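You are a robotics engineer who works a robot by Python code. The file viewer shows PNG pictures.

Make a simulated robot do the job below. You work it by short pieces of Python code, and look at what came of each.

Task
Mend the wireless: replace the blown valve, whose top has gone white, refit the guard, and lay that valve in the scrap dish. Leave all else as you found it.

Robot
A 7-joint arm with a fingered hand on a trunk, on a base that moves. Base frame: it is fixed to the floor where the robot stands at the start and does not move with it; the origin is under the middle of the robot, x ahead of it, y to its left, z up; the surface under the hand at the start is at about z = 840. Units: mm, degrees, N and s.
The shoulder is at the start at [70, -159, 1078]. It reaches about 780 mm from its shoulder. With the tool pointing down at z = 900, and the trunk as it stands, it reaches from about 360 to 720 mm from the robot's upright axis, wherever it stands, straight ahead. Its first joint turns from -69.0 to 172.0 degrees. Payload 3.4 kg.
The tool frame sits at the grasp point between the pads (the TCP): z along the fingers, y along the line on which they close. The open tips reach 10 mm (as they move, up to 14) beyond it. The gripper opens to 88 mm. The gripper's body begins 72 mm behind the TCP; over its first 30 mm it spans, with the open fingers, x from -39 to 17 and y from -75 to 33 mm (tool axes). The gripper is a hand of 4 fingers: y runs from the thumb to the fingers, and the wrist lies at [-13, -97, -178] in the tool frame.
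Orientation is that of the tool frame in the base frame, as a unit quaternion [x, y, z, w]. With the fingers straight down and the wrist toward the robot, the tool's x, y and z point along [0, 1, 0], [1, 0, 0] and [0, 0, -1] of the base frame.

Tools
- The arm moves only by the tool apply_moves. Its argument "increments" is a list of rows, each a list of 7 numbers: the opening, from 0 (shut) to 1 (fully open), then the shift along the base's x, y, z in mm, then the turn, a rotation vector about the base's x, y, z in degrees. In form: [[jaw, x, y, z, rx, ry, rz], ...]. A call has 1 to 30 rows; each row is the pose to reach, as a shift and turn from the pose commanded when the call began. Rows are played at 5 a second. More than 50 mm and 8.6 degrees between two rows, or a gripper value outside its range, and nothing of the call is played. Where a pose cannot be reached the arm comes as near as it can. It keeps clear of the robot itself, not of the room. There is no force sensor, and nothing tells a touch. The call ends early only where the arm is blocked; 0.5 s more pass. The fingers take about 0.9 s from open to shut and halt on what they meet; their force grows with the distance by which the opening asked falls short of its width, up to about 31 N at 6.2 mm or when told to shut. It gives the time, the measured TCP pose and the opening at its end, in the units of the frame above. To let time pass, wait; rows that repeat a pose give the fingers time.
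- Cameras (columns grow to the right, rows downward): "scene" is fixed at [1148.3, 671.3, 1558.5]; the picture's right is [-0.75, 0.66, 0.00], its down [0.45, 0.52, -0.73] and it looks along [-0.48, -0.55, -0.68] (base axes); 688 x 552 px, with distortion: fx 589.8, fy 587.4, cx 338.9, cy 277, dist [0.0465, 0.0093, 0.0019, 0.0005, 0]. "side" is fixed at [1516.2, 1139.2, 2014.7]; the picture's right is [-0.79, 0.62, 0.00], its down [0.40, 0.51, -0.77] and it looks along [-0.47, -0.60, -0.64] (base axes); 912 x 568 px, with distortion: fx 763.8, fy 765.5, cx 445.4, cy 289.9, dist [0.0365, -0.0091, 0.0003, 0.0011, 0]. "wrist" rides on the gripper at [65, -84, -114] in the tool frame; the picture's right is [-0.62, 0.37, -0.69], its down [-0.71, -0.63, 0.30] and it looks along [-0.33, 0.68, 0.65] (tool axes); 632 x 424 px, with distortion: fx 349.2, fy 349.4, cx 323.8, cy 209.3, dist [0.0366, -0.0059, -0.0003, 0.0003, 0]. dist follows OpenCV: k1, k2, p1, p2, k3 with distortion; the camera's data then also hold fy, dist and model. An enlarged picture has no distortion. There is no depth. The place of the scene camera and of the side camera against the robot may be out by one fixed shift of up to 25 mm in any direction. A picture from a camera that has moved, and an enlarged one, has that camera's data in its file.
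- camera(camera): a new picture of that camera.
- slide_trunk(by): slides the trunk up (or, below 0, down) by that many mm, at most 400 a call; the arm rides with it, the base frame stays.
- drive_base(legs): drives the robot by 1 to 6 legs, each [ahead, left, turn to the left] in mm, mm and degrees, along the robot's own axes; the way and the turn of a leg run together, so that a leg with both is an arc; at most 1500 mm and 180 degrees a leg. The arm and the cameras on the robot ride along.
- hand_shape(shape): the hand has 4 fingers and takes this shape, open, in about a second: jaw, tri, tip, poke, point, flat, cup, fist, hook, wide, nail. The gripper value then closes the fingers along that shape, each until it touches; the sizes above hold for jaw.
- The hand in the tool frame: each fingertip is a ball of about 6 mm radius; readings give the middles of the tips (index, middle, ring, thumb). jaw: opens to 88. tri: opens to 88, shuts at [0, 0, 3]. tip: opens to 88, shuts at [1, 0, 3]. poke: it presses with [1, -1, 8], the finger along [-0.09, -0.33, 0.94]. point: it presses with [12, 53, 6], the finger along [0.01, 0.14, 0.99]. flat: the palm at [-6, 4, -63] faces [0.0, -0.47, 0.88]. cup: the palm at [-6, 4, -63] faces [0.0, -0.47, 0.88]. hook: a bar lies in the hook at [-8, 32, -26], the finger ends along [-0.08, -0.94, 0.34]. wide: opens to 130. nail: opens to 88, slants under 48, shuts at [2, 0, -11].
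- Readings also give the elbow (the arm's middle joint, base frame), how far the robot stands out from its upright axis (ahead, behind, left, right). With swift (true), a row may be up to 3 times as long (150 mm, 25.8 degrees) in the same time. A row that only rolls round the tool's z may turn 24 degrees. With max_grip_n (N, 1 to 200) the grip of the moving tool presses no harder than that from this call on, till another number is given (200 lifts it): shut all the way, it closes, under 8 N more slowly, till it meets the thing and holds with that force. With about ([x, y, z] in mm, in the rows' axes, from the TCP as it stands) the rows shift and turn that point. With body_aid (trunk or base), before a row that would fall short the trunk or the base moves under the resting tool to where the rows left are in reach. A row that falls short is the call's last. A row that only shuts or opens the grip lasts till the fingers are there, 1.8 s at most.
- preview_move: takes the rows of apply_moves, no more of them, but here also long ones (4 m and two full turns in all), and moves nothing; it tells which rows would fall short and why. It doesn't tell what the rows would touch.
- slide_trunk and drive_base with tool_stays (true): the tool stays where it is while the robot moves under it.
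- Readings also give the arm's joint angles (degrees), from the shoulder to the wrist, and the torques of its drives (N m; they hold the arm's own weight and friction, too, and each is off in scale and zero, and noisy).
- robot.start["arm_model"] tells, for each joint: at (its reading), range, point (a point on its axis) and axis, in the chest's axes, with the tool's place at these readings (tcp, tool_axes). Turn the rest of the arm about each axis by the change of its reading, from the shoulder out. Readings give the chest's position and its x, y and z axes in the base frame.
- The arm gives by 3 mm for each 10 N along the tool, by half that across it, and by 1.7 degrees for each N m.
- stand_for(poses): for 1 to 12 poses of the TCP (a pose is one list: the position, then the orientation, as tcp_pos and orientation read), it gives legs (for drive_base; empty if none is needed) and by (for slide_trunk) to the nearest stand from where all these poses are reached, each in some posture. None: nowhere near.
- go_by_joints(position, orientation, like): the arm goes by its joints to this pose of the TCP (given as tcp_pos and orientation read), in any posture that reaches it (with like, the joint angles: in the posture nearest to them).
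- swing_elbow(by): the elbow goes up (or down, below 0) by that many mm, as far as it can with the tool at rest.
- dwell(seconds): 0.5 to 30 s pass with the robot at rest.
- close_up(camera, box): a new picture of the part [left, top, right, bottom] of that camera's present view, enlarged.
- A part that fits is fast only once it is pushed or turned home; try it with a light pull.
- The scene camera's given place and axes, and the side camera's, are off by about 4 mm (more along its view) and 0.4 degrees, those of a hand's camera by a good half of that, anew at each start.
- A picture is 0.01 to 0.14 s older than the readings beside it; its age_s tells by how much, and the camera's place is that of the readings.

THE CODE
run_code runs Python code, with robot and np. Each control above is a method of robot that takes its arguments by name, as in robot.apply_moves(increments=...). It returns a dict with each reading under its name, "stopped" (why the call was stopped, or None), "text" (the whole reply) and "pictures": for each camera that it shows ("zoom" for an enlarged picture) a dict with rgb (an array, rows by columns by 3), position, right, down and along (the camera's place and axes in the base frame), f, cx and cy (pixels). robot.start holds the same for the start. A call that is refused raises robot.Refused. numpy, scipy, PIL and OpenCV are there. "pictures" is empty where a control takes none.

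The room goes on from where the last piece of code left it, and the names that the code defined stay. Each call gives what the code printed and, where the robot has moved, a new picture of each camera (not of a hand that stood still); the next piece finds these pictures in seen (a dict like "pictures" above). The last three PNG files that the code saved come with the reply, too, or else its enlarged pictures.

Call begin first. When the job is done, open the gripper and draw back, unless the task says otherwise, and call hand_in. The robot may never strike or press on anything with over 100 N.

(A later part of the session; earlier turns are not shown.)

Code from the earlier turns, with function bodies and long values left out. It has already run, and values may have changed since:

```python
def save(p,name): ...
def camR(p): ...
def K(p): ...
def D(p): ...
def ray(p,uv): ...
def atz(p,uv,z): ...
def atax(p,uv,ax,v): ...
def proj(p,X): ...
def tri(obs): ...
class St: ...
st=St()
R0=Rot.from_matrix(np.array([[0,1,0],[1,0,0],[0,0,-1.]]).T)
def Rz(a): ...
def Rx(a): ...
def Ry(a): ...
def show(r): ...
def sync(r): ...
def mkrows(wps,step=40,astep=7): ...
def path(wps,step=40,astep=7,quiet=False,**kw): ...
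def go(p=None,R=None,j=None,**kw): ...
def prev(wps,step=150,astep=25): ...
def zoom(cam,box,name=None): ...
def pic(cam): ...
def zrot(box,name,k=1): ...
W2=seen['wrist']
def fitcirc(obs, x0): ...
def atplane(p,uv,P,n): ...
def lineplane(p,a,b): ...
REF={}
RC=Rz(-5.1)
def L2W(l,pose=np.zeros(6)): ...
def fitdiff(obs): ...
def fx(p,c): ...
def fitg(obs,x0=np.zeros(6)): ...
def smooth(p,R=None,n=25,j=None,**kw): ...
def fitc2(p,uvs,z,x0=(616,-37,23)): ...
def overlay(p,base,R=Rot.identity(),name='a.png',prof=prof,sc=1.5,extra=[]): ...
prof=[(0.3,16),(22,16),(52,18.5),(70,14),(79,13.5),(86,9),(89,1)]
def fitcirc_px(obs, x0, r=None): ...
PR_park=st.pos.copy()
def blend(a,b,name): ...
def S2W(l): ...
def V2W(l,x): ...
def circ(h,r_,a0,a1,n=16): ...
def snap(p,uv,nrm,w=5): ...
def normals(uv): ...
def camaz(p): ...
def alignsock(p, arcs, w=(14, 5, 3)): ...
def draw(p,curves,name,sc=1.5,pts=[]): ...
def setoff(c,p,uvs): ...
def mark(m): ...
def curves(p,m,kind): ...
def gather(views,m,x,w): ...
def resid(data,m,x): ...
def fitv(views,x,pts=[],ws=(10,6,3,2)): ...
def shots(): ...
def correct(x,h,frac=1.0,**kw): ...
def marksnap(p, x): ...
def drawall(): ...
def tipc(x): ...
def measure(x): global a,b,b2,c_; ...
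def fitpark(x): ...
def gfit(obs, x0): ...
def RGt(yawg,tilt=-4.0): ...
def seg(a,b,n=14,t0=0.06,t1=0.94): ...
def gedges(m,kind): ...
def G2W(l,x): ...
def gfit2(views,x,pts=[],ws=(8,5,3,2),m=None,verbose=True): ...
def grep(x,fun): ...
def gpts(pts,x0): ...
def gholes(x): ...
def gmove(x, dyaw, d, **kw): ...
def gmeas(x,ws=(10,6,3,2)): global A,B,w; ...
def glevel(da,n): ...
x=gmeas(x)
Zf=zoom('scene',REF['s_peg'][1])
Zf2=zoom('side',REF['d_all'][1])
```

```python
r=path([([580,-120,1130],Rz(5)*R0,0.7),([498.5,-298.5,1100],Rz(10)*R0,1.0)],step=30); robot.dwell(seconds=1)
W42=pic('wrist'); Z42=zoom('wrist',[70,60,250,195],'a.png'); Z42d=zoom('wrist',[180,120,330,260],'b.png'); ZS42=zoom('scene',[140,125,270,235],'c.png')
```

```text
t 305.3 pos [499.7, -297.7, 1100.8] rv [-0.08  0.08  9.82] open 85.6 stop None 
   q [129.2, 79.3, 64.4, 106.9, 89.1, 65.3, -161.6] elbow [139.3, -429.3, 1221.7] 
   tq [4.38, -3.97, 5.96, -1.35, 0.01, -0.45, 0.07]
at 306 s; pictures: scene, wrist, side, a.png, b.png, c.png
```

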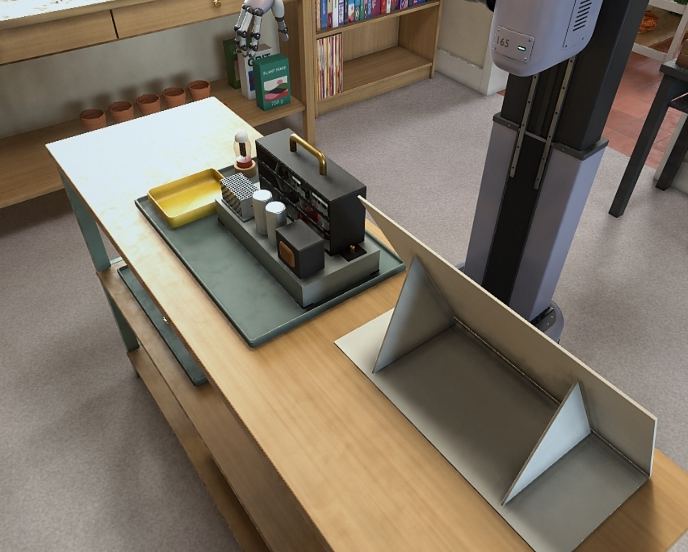

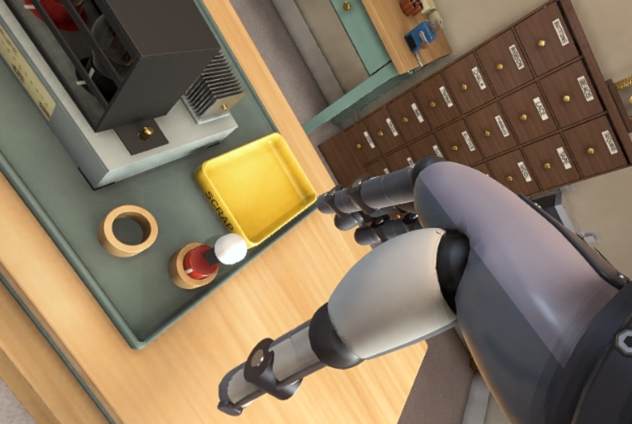

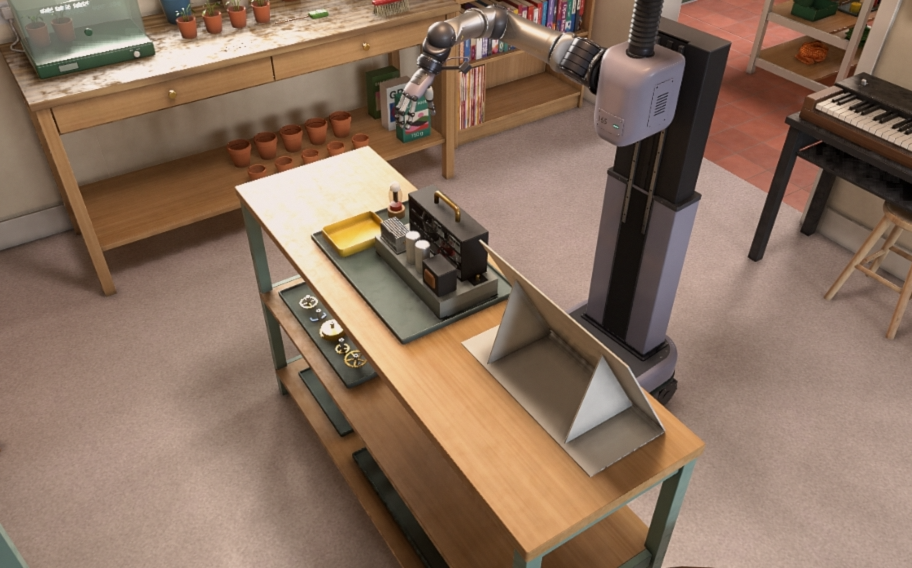

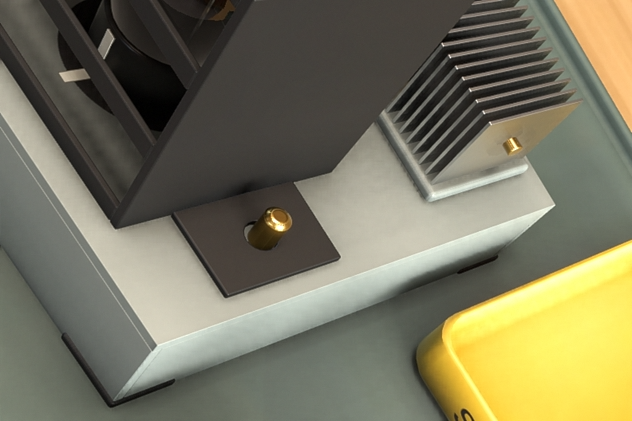

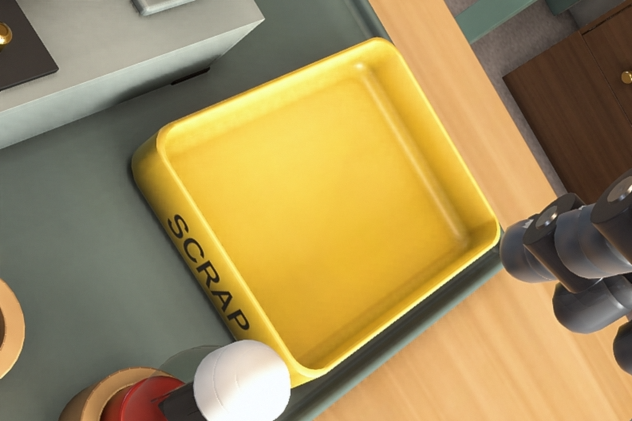

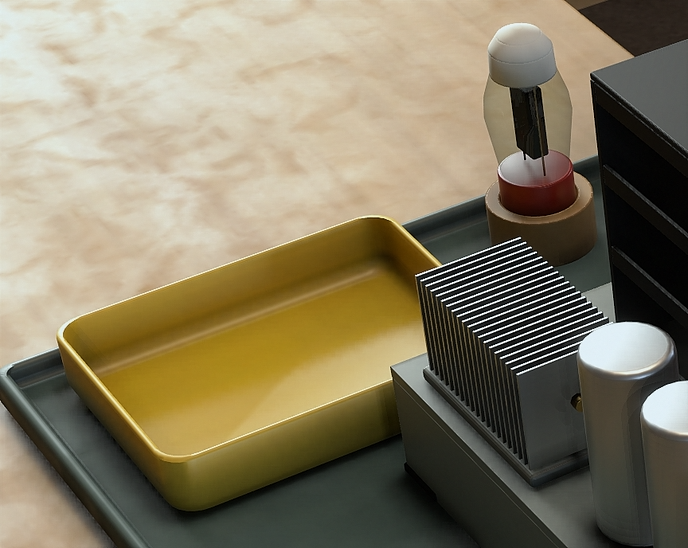

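```python
q=fx(ZS42,'scene')
for n,a_,b_ in [('far-left',(385,42),(168,459)),('far-right',(499,232),(60,334)),('near-right',(307,376),(378,217))]: print(n,tri([(Z42d,a_),(q,b_)]))
for uv in [(162,131),(385,42),(499,232),(307,376)]: print(atz(Z42d,uv,868))
print('cap top',tri([(Z42,(581,100)),(q,(416,274))]),tri([(Z42,(490,122)),(q,(520,238))]))
print('chassis far right',tri([(Z42,(555,205)),(q,(391,366))]))
VOLD=np.array([PR_park[0],PR_park[1],909.3]); print(VOLD)
def Rlean(psi,lean,roll=0): return Rz(psi)*Rx(lean)*Ry(roll)*R0
Rp=Rlean(-65,65); print(Rp.as_matrix(),VOLD+Rp.apply([-13,-97,-178]))
Rl=Rlean(-70,0,10); PL=np.array([712,-278,868.]); print(PL+Rl.apply([-13,-97,-178]),PL+Rl.apply([65,-84,-114]))
print(robot.stand_for(poses=[list(VOLD)+list(Rp.as_quat()),list(VOLD+[0,0,60])+list(Rp.as_quat()),list(PL)+list(Rl.as_quat()),list(PL+[0,0,100])+list(Rl.as_quat())])['text'])
print(st.last['stands out'])
print('table edge',atz(W2,(0,180),837),atz(W2,(195,420),837),atz(W42,(0,220),837),atz(W42,(110,420),837))
```

```text
far-left (array([ 798.84, -229.8 ,  871.18]), [1.32, 1.32])
far-right (array([ 790.07, -335.84,  869.91]), [0.63, 0.63])
near-right (array([ 648.04, -323.87,  870.01]), [0.11, 0.11])
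[ 662.84 -214.07  868.  ]
[ 800.92 -228.81  868.  ]
[ 792.94 -336.8   868.  ]
[ 649.35 -324.22  868.  ]
cap top (array([ 710.84, -178.08,  942.37]), [0.48, 0.48]) (array([ 668.3 , -173.58,  942.01]), [0.29, 0.29])
chassis far right (array([ 717.6 , -197.97,  893.95]), [0.02, 0.02])
[ 583.7 -300.7  909.3]
[[ 0.38  0.42  0.82]
 [ 0.18 -0.91  0.38]
 [ 0.91  0.   -0.42]] [ 391.52 -283.29  972.74]
[ 677.68 -221.73 1060.14] [ 751.56 -196.64  994.85]
legs: [[225.0, 75.0, 0.0]]
by: 0.0
[565.0, 225.0, 226.0, 495.0]
table edge [496.56  46.12 837.  ] [ 482.58 -280.58  837.  ] [ 488.92 -172.54  837.  ] [ 450.75 -358.86  837.  ]
at 306 s; pictures: scene, wrist, side
```

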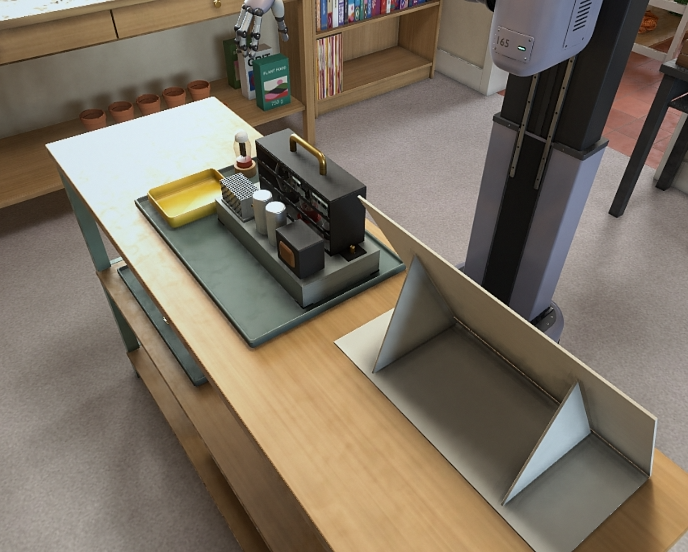

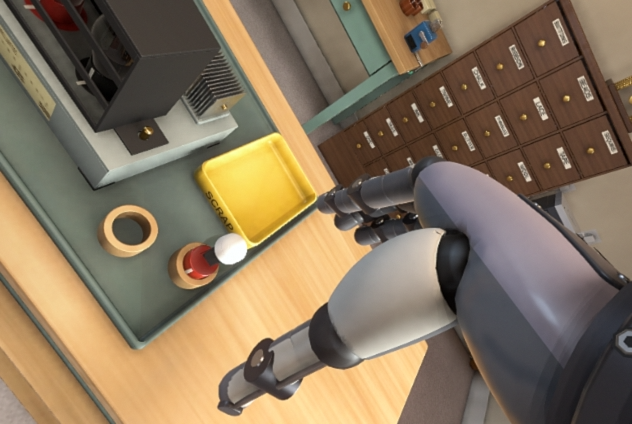

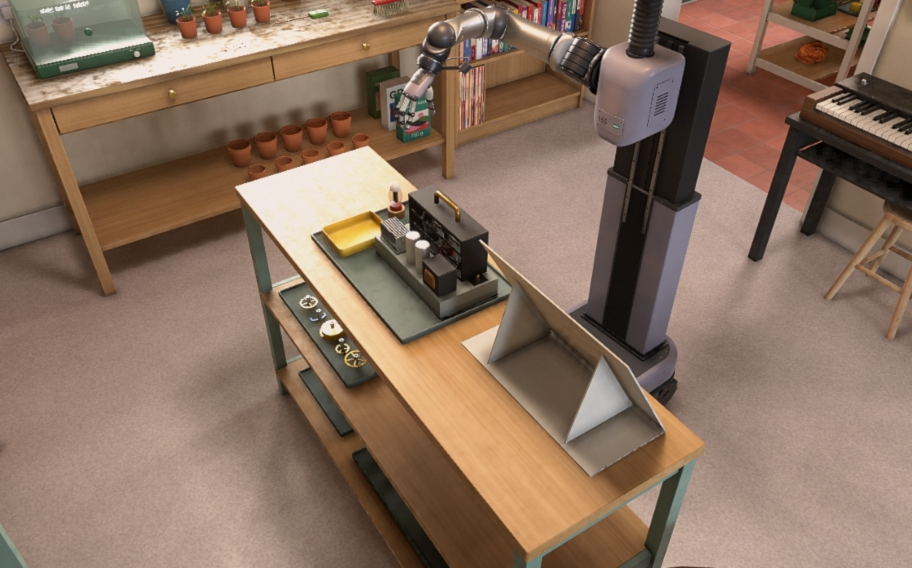

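```python
r=robot.hand_shape(shape='tri'); st.jaw=1.0
psi=-50; Rp=Rlean(psi,78); ap=np.array([np.cos(np.radians(psi+90)),np.sin(np.radians(psi+90)),0])
VAX=np.array([582.8,-299.6,0]); PK=VAX+[0,0,908.5]-1.0*ap
print(PK+Rp.apply([-13,-97,-178]))
prev([(PK-40*ap+[0,0,140],Rp,None),(PK-60*ap+[0,0,60],None,None),(PK-60*ap,None,None),(PK,None,None),(PK+[0,0,80],None,None)],step=50,astep=8)
```

```text
[ 384.24 -339.59  932.79]
every row is in reach
fingertips at the last pose, as now bent (base frame): [[616.0, -335.0, 995.0], [616.0, -337.0, 981.0], [542.0, -325.0, 977.0], [550.0, -261.0, 989.0]]
at 307 s; pictures: scene, wrist, side
```

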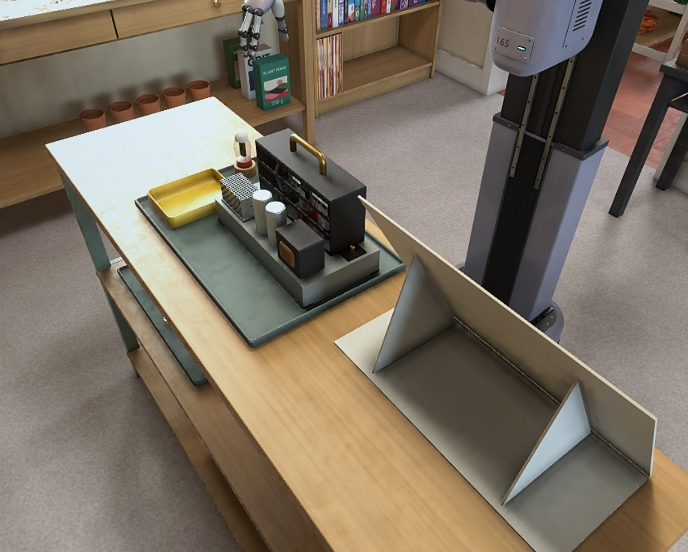

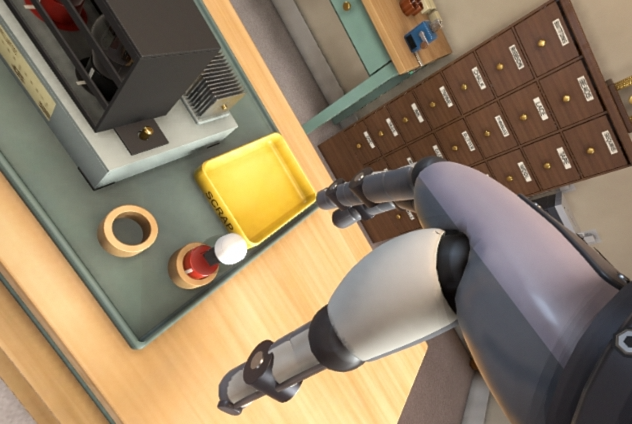

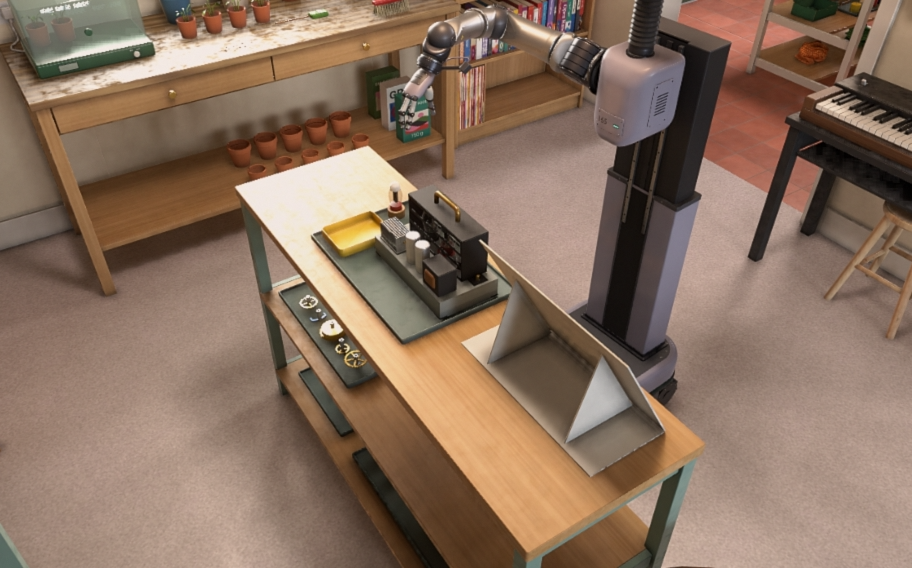

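```python
r=go(PK-50*ap+[0,0,150],Rp,0.75,step=30,astep=5)
r=go(PK-55*ap+[0,0,45],step=15); robot.dwell(seconds=1); print(r['fingertips'])
```

```text
t 311.8 pos [542.5, -332.8, 1060.5] rv [ 72.74 -34.16 -41.73] open 67.5 stop None 
   q [155.1, 111.3, 19.5, 114.0, 20.0, 17.3, -46.8] elbow [54.8, -421.8, 1085.3] 
   tq [3.14, -5.37, 5.68, 0.75, -0.07, -0.55, 0.0]
t 314.9 pos [540.2, -334.1, 954.7] rv [ 72.62 -34.06 -41.81] open 67.5 stop None 
   q [163.5, 125.4, 5.4, 103.2, 7.5, 7.3, -50.5] elbow [51.6, -388.5, 1022.0] 
   tq [3.02, -5.28, 5.14, 1.64, -0.02, -0.65, 0.01]
[[7.1, 38.3, 3.2], [-8.0, 38.6, 3.5], [-21.1, -6.6, -46.6], [-0.1, -40.1, 2.7]]
at 316 s; pictures: scene, wrist, side
```

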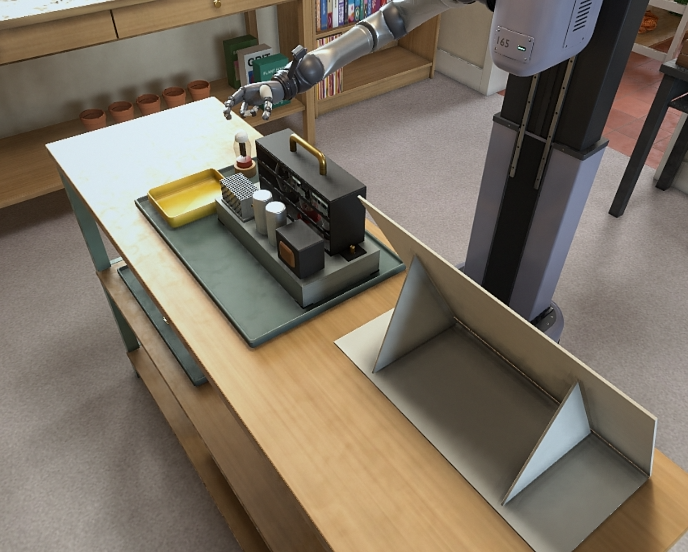

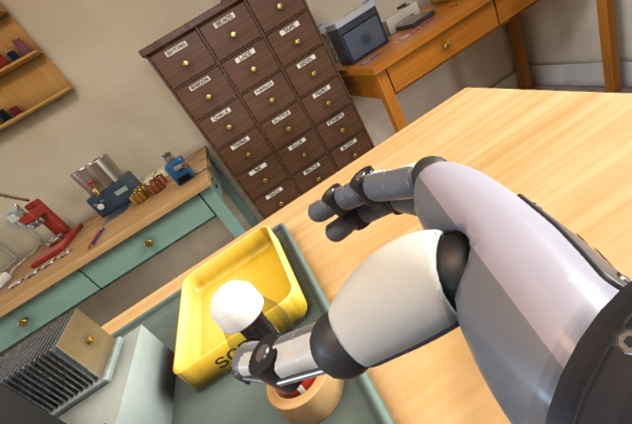

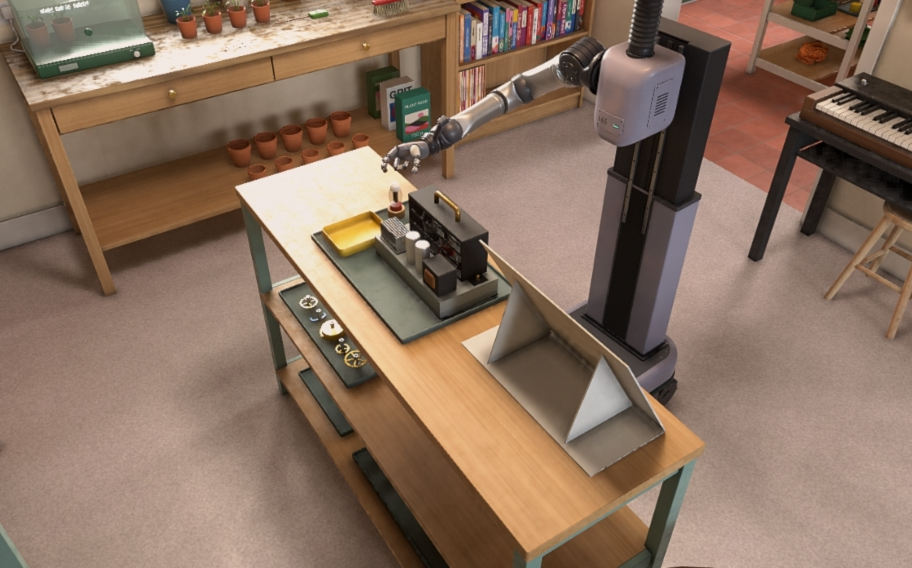

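```python
Rp=Rlean(psi,73)
r=go(PK-45*ap,Rp,step=10,astep=2)
r=go(PK,step=6); robot.dwell(seconds=1)
W43=pic('wrist'); Z43=zoom('wrist',[200,170,400,370]); overlay(Z43,VAX+[0,0,857.2],name='a.png',prof=prof); zoom('scene',[205,105,285,185],'b.png');
```

```text
t 317.2 pos [546.8, -327.0, 910.6] rv [ 68.14 -31.53 -43.14] open 67.5 stop None 
   q [168.6, 127.0, -2.2, 98.3, 4.8, 8.3, -52.5] elbow [66.6, -381.9, 1007.8] 
   tq [3.32, -5.81, 4.71, 1.7, 0.09, -0.45, 0.11]
!! t: 317.9
tcp_pos: [551.1, -325.3, 911.9]
orientation: [0.757, 0.273, 0.557, -0.205]
opening: 67.5
shape: tri
fingertips: [[7.1, 38.3, 3.2], [-8.0, 38.6, 3.5], [-21.1, -6.6, -46.6], [-0.1, -40.1, 2.7]]
joint angles: [169.7, 130.7, -0.2, 97.9, 21.8, 9.5, -72.9]
joint torques: [3.26, -5.01, 5.01, 1.99, 0.08, -0.66, 0.02]
elbow: [66.6, -370.7, 998.0]
out of reach, approached as far as the arm can: row 2 (row 2: joint 1 at its end (1 is at the shoulder); short by 7.0 mm and 0.0 degrees)
joints allow a turn about the tool's z of: [10.0, -10.0]
trunk travel left (down, up): [-805.0, 35.0]
robot x, y, heading: [0.9, 1.7, -0.0]
stands out: [589.0, 225.0, 226.0, 441.0]
chest position: [0.9, -1.8, 1182.7]
chest axes: [[1.0, 0.0, -0.0001], [0.0, 1.0, 0.0015], [0.0001, -0.0015, 1.0]]
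t 317.9 pos [551.1, -325.3, 911.9] rv [ 68.03 -31.42 -43.21] open 67.5 stop None 
   q [169.7, 130.7, -0.2, 97.9, 21.8, 9.5, -72.9] elbow [66.6, -370.7, 998.0] 
   tq [3.26, -5.01, 5.01, 1.99, 0.08, -0.66, 0.02]
at 319 s; pictures: scene, wrist, side, a.png, b.png
```

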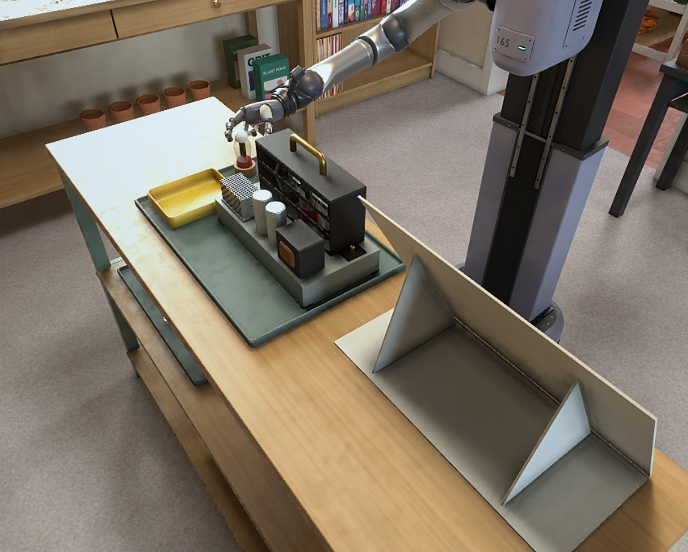

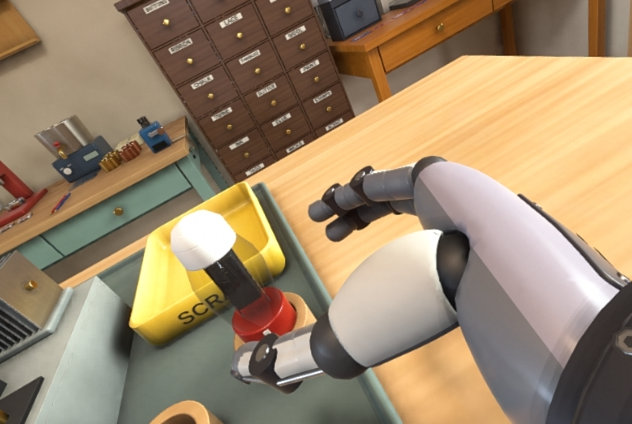

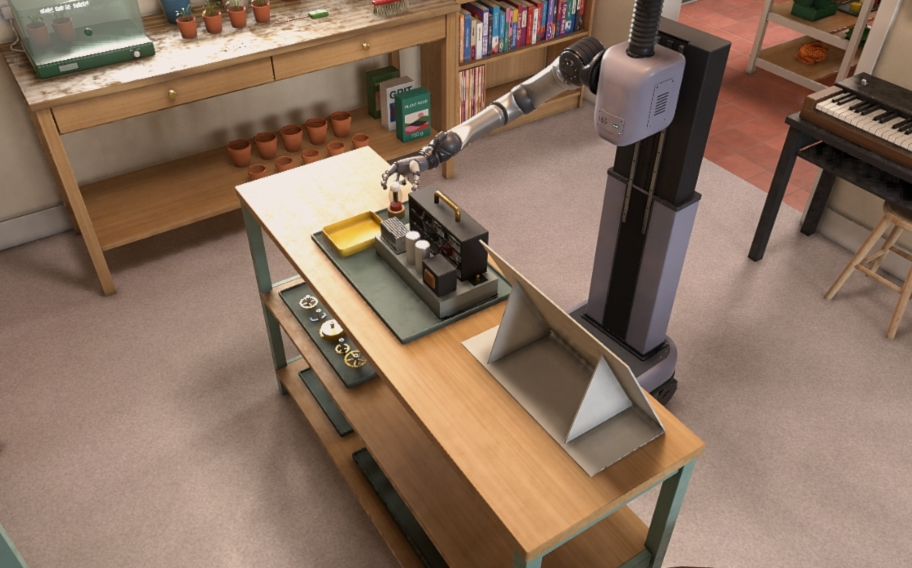

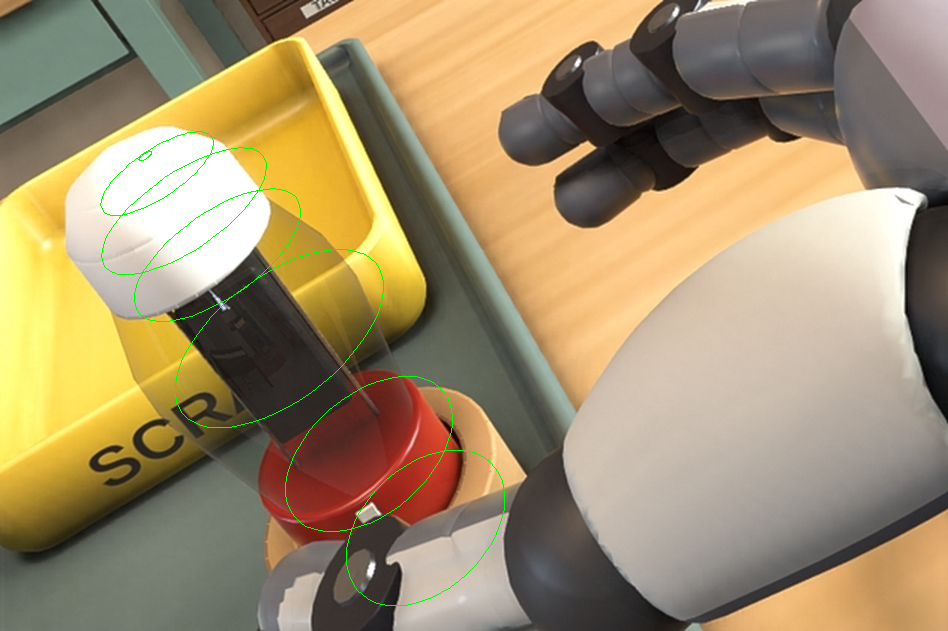

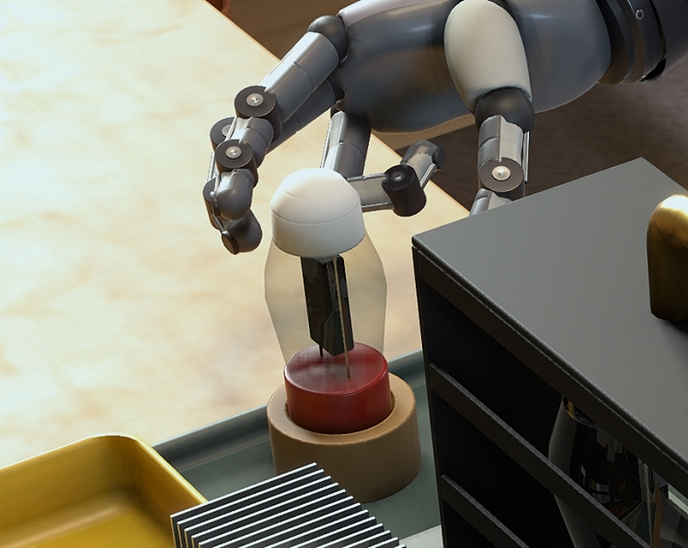

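```python
r=robot.swing_elbow(by=70); show(r)
r=robot.slide_trunk(by=-60,tool_stays=True); show(r); r=robot.dwell(seconds=1); sync(r); print(r['text'])
prev([(PK,Rp,None),(PK+[0,0,80],None,None)],step=10)
```

```text
t 319.8 pos [550.9, -325.3, 911.9] rv [ 68.14 -31.53 -43.14] open 67.5 stop None 
   q [169.6, 129.1, -1.4, 98.1, 14.4, 9.1, -64.0] elbow [65.3, -371.2, 1004.6] 
   tq [3.15, -5.61, 4.64, 2.02, -0.02, -0.65, 0.1]
t 321.3 pos [551.0, -325.1, 909.6] rv [ 68.22 -31.43 -43.13] open 67.5 stop None 
   q [166.9, 122.2, 3.8, 106.4, 19.2, 16.2, -61.3] elbow [63.5, -397.1, 972.4] 
   tq [3.27, -5.49, 5.39, 1.73, -0.06, -0.6, -0.01]
t: 322.3
tcp_pos: [551.0, -325.0, 909.3]
orientation: [0.756, 0.274, 0.558, -0.205]
opening: 67.5
shape: tri
fingertips: [[7.1, 38.3, 3.2], [-8.0, 38.6, 3.5], [-21.1, -6.6, -46.6], [-0.1, -40.1, 2.7]]
joint angles: [167.0, 122.3, 3.7, 106.3, 19.2, 16.1, -61.4]
joint torques: [3.14, -5.44, 5.3, 1.6, -0.03, -0.61, 0.04]
elbow: [62.6, -396.3, 976.1]
trunk travel left (down, up): [-745.0, 95.0]
robot x, y, heading: [0.9, 1.7, -0.0]
stands out: [589.0, 225.0, 226.0, 468.0]
chest position: [0.1, -2.2, 1123.1]
chest axes: [[1.0, 0.0, -0.0001], [0.0, 1.0, 0.0017], [0.0001, -0.0017, 1.0]]
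would fall short: row 2, 3, 4, 5, 6, 7, 8, 9, 10, 11, 12 (row 2: joint 1 at its end (1 is at the shoulder); short by 11.0 mm and 0.0 degrees; another posture of the arm reaches the last pose; with body_aid the robot looks for a place from which the rows are in reach)
fingertips at the last pose, as now bent (base frame): [[610.0, -326.0, 996.0], [607.0, -329.0, 981.0], [538.0, -328.0, 984.0], [558.0, -267.0, 989.0]]
at 322 s; pictures: scene, wrist, side
```

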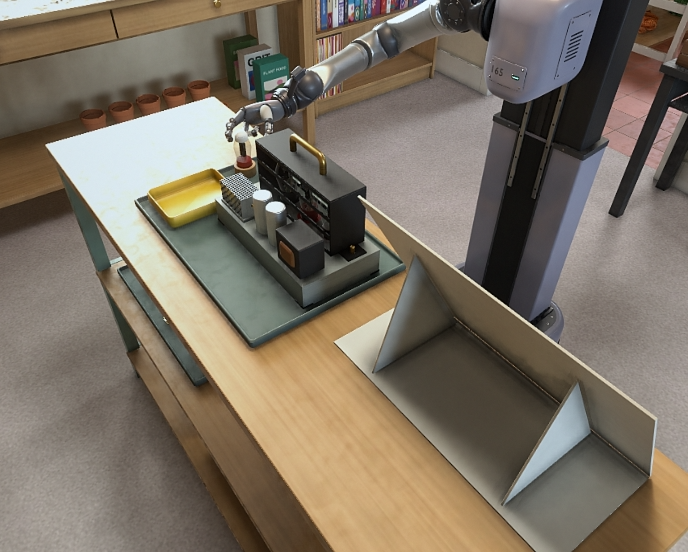

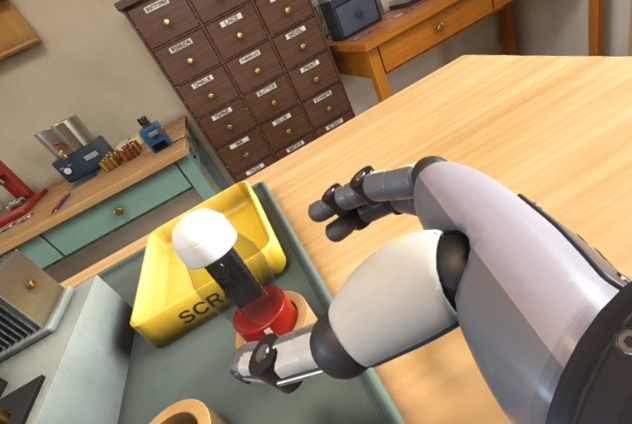

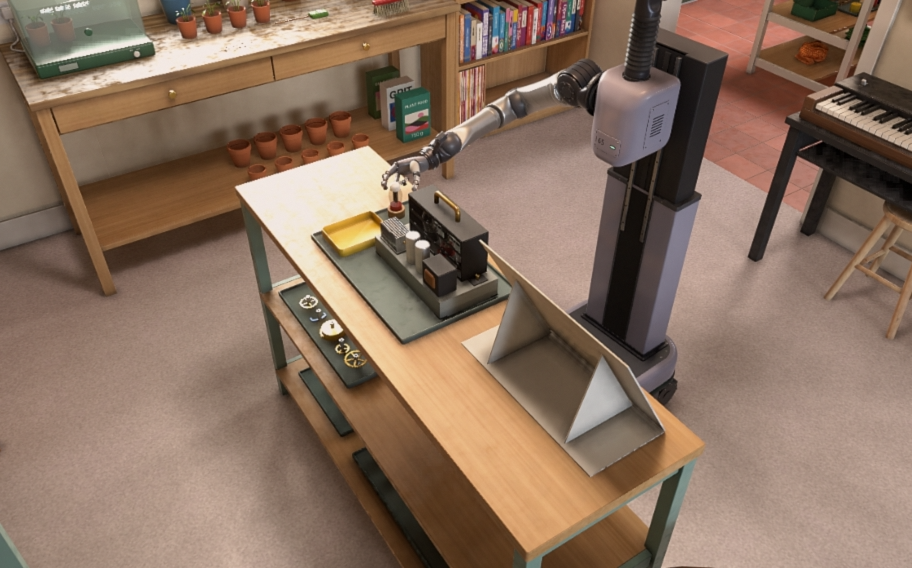

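```python
for ps,ln in [(-50,73),(-50,60),(-40,70),(-30,70),(-60,70),(-70,70),(-50,50)]:
    R_=Rlean(ps,ln); a_=np.array([np.cos(np.radians(ps+90)),np.sin(np.radians(ps+90)),0]); P_=VAX+[0,0,908.5]
    rows,_,_,_=mkrows([(P_-42*a_,R_,None),(P_,None,None),(P_+[0,0,70],None,None)],10,4)
    print(ps,ln,robot.preview_move(increments=rows)['text'].split('\n')[0][:160])
```

```text
-50 73 would fall short: row 3, 4, 5, 6, 7, 8, 9, 10, 11, 12, 13 (row 3: joint 1 at its end (1 is at the shoulder); short by 8.0 mm and 0.0 degrees; another posture of
-50 60 would fall short: row 5, 6, 7, 8, 9, 10, 11, 12, 13, 14, 15, 16 (row 5: joint 1 at its end (1 is at the shoulder); short by 8.0 mm and 0.0 degrees; another post
-40 70 would fall short: row 3, 4, 5, 6, 7, 8, 9, 10, 11, 12, 13, 14, 15 (row 3: joint 1 at its end (1 is at the shoulder); short by 3.0 mm and 3.0 degrees; another po
-30 70 would fall short: row 3, 4, 5, 6, 7, 8, 9, 10, 11, 12, 13, 14, 15, 16, 17, 18 (row 3: joint 1 at its end (1 is at the shoulder); short by 3.0 mm and 3.0 degrees
-60 70 would fall short: row 5, 6, 7, 8, 9, 10, 11, 12, 13, 14, 15 (row 5: joint 1 at its end (1 is at the shoulder); short by 10.0 mm and 0.0 degrees; another posture
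-70 70 would fall short: row 7, 8, 9, 10, 11, 12, 13, 14, 15, 16, 17, 18 (row 7: joint 1 at its end (1 is at the shoulder); short by 10.0 mm and 2.0 degrees; another p
-50 50 would fall short: row 5, 6, 7, 8, 9, 10, 11, 12, 13, 14, 15, 16, 17, 18 (row 5: joint 1 at its end (1 is at the shoulder); short by 2.0 mm and 5.0 degrees; anot
at 322 s; pictures: scene, wrist, side
```

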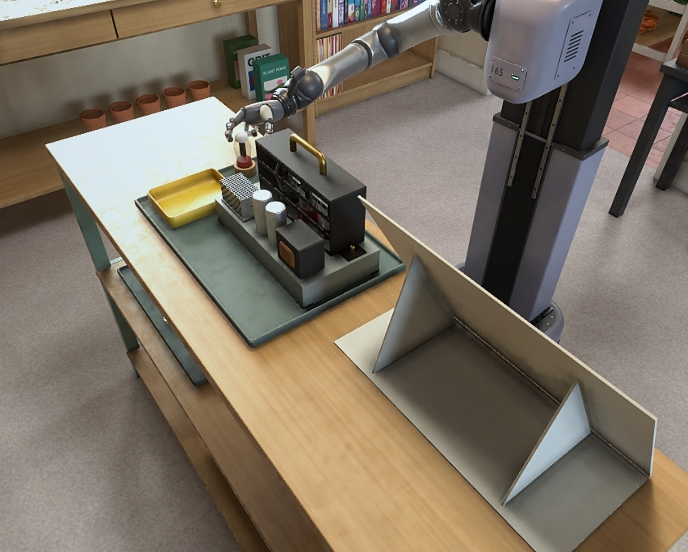

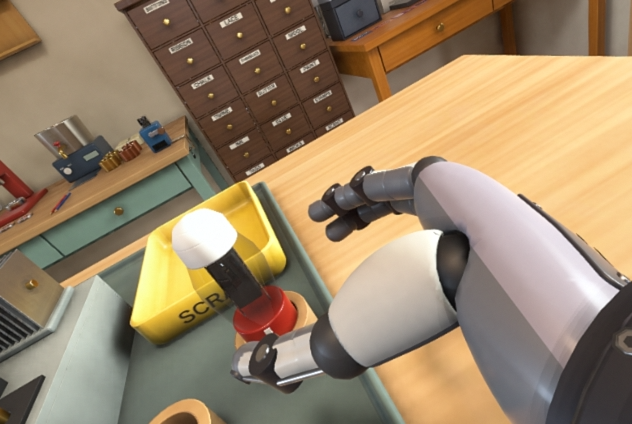

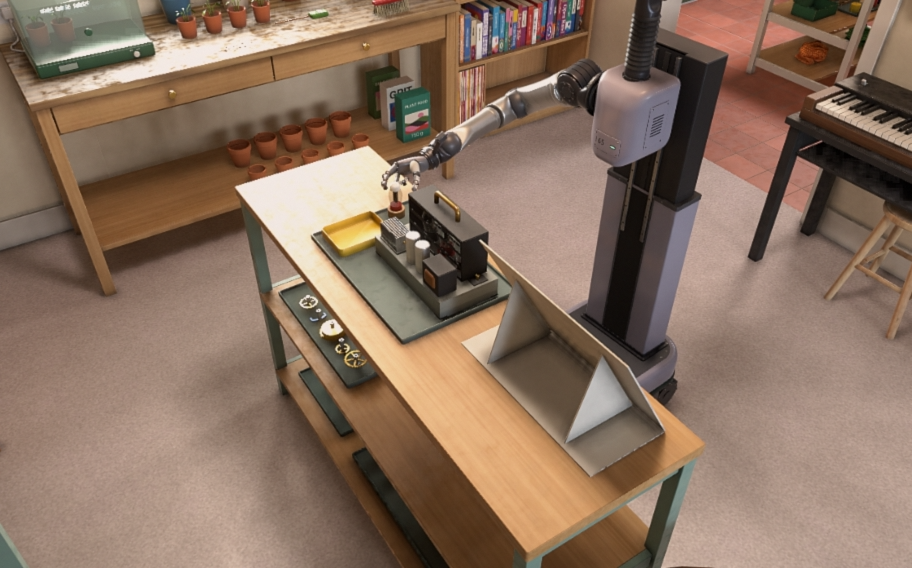

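```python
r=go(st.pos-15*ap+[0,0,10],step=10)
r=robot.drive_base(legs=[[-100,0,0]],tool_stays=True); show(r); print(r['robot x, y, heading'])
r=robot.swing_elbow(by=120); show(r); r=robot.dwell(seconds=1); sync(r)
prev([(PK-42*ap,Rp,None),(PK,Rp,None),(PK+[0,0,80],None,None)],step=10)
```

```text
t 323.2 pos [539.7, -334.4, 921.6] rv [ 68.11 -31.51 -43.03] open 67.5 stop None 
   q [161.1, 119.8, 9.0, 108.4, 20.7, 15.2, -60.1] elbow [51.7, -406.7, 986.3] 
   tq [2.98, -5.82, 5.49, 1.39, 0.06, -0.66, 0.12]
t 324.6 pos [538.8, -333.4, 919.2] rv [ 68.11 -31.51 -43.03] open 67.5 stop None 
   q [168.7, 119.0, 2.5, 104.6, 21.0, 15.2, -60.0] elbow [52.9, -402.9, 986.2] 
   tq [3.5, -6.05, 5.67, 1.36, -0.01, -0.59, 0.06]
[-18.7, -2.5, -0.1]
t 325.7 pos [539.0, -333.3, 919.5] rv [ 68.11 -31.51 -43.03] open 67.5 stop None 
   q [169.0, 110.6, -4.1, 104.6, -4.2, 13.9, -27.2] elbow [58.9, -420.1, 1021.2] 
   tq [3.63, -6.38, 5.62, 0.75, -0.08, -0.29, 0.1]
would fall short: row 1, 2, 3, 4, 5, 6, 7, 8, 9, 10, 11, 12, 13, 14, 15 (row 1: joint 1 at its end (1 is at the shoulder); short by 5.0 mm and 0.0 degrees; another posture of the arm reaches the last pose; with body_aid the robot looks for a place from which the rows are in reach)
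fingertips at the last pose, as now bent (base frame): [[612.0, -327.0, 995.0], [608.0, -330.0, 981.0], [540.0, -329.0, 983.0], [559.0, -268.0, 988.0]]
at 327 s; pictures: scene, wrist, side
```

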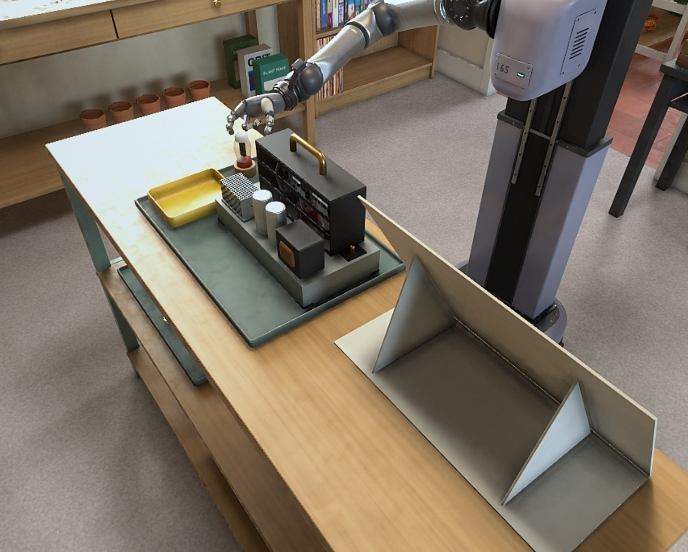

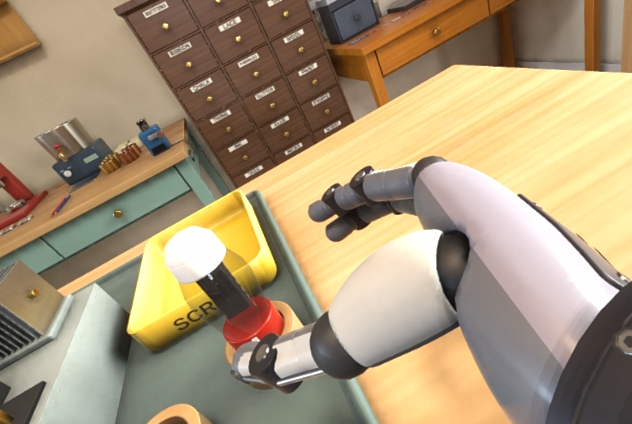

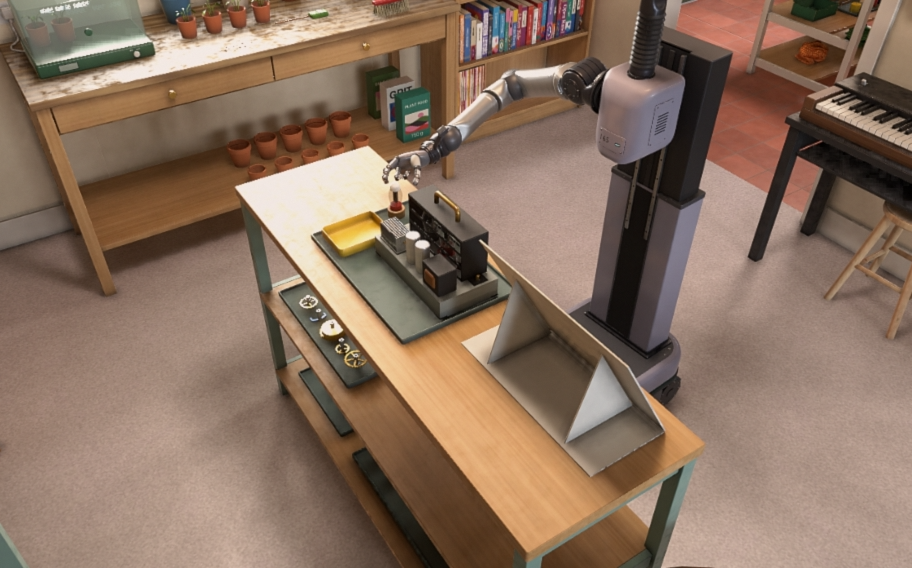

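```python
wps=[(st.pos-25*ap+[0,0,40],None,None),(st.pos-35*ap+[0,0,150],None,None),([500,-300,1110],Rlean(-30,20),None)]
prev(wps,step=25,astep=6)
```

```text
every row is in reach
fingertips at the last pose, as now bent (base frame): [[538.0, -313.0, 1110.0], [531.0, -326.0, 1105.0], [478.0, -328.0, 1148.0], [467.0, -280.0, 1108.0]]
at 327 s; pictures: scene, wrist, side
```

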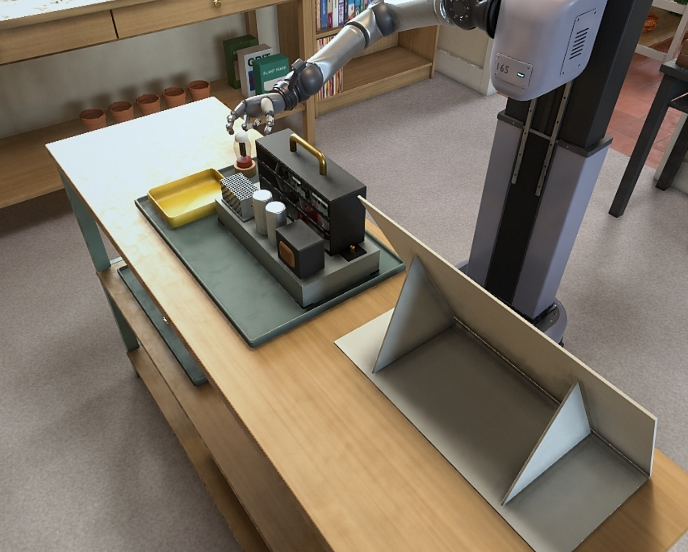

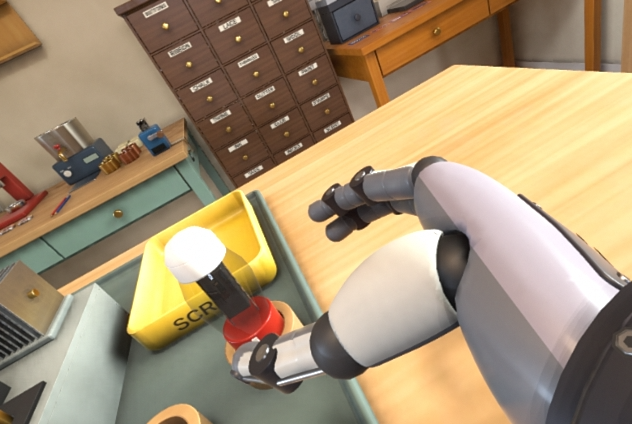

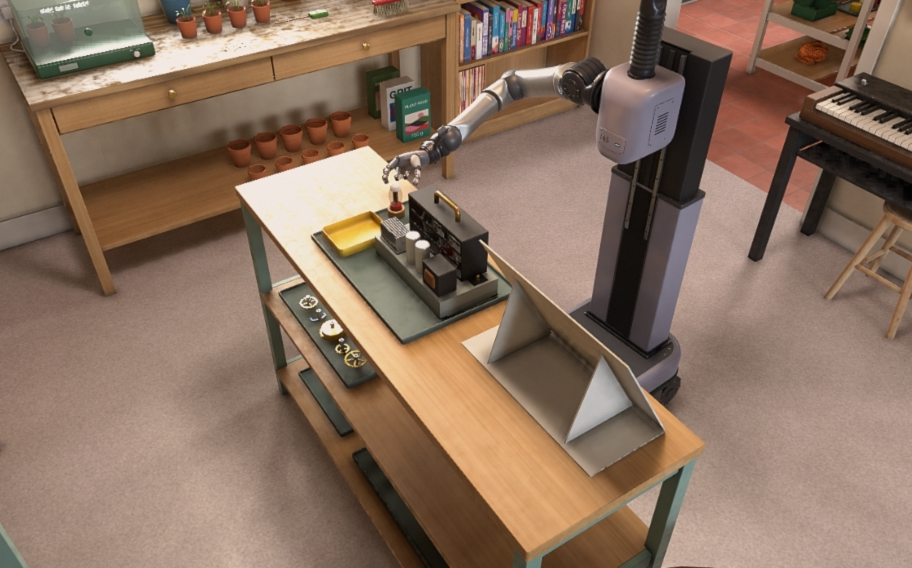

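```python
r=path(wps,step=25,astep=6)
r=robot.drive_base(legs=[[-70,0,0]],tool_stays=True); show(r); print(r['robot x, y, heading'])
r=robot.slide_trunk(by=-60,tool_stays=True); show(r); r=robot.dwell(seconds=1); sync(r)
prev([(PK-50*ap+[0,0,120],Rp,None),(PK-50*ap,Rp,None),(PK,Rp,None),(PK+[0,0,80],None,None)],step=20,astep=6)
```

```text
t 330.6 pos [499.8, -301.6, 1111.0] rv [ 19.53  -5.03 -30.  ] open 67.5 stop None 
   q [114.8, 77.3, 90.0, 105.3, 78.7, 77.6, -114.7] elbow [130.3, -423.5, 1160.8] 
   tq [4.99, -2.68, 5.61, -1.25, -0.14, -0.48, 0.08]
t 332.7 pos [503.4, -300.2, 1108.9] rv [ 19.52  -5.19 -29.9 ] open 67.5 stop None 
   q [110.7, 64.7, 90.3, 87.3, 78.2, 73.2, -119.5] elbow [118.9, -400.7, 1173.9] 
   tq [6.28, -1.92, 5.78, -0.71, -0.11, -0.55, 0.13]
[-85.5, 1.9, 0.1]
t 334.3 pos [500.6, -300.3, 1111.8] rv [ 19.68  -5.02 -29.89] open 67.5 stop None 
   q [116.0, 59.5, 93.2, 79.2, 80.6, 80.2, -123.7] elbow [134.8, -384.5, 1133.0] 
   tq [7.01, -2.47, 5.48, -1.09, -0.07, -0.46, 0.04]
every row is in reach
fingertips at the last pose, as now bent (base frame): [[611.0, -327.0, 993.0], [607.0, -330.0, 979.0], [539.0, -329.0, 981.0], [559.0, -268.0, 986.0]]
at 335 s; pictures: scene, wrist, side
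```

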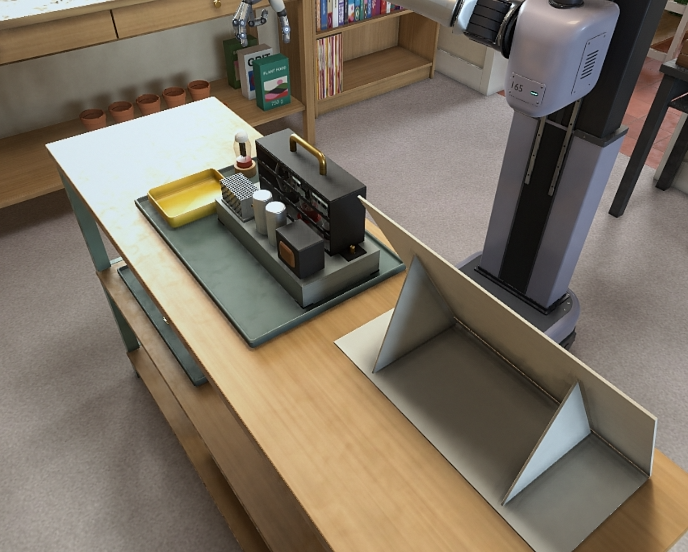

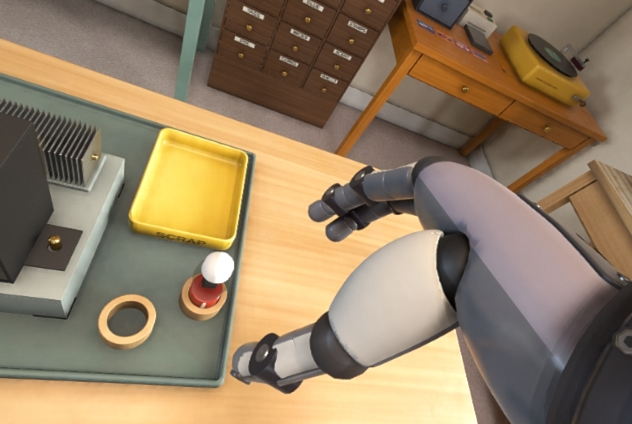

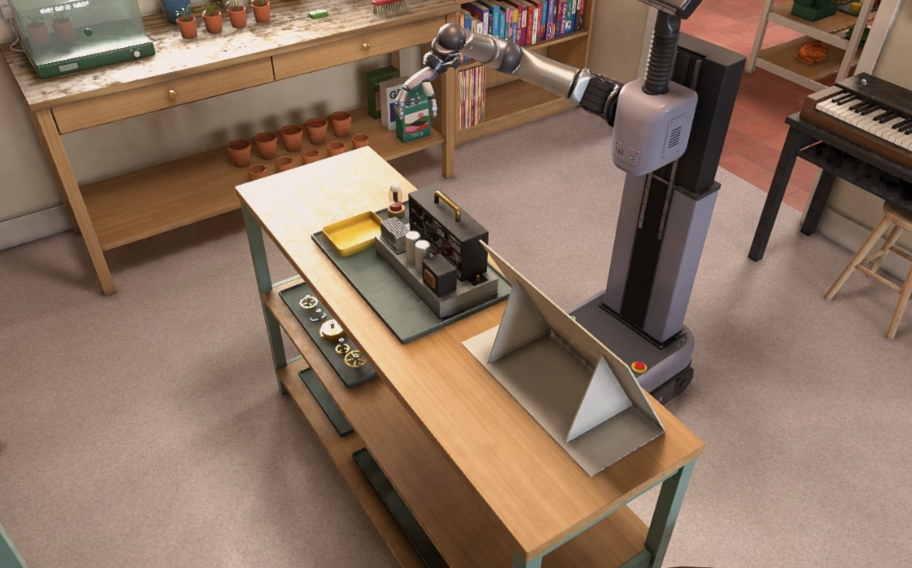

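```python
r=go(PK-50*ap+[0,0,120],Rp,step=20,astep=5)
r=go(PK-50*ap+[0,0,50],step=14); 
if r['elbow'][2]>900: r=go(PK-50*ap,step=10)
robot.dwell(seconds=1)
Z44=zoom('wrist',[150,170,350,400]); overlay(Z44,VAX+[0,0,857.2],name='a.png',prof=prof)
```

```text
t 338.4 pos [544.1, -332.4, 1027.9] rv [ 67.79 -31.93 -42.82] open 67.5 stop None 
   q [90.9, 79.8, 90.0, 97.3, 43.2, 21.5, -51.7] elbow [58.7, -429.0, 1063.9] 
   tq [5.72, 0.28, 6.18, -0.86, -0.02, -0.56, 0.01]
t 339.8 pos [542.9, -332.1, 956.3] rv [ 67.79 -31.93 -42.82] open 67.5 stop None 
   q [76.8, 78.7, 93.7, 95.9, 14.5, 16.2, -25.6] elbow [67.8, -426.2, 1044.6] 
   tq [5.07, 1.09, 6.73, -0.56, -0.11, -0.18, 0.09]
t 341.3 pos [542.3, -333.0, 907.4] rv [ 67.79 -31.93 -42.82] open 67.5 stop None 
   q [62.2, 76.2, 102.4, 93.0, -8.1, 14.9, -6.2] elbow [71.4, -423.8, 1026.6] 
   tq [5.16, 2.66, 6.49, -0.52, -0.12, -0.03, 0.1]
at 342 s; pictures: scene, wrist, side, a.png
```

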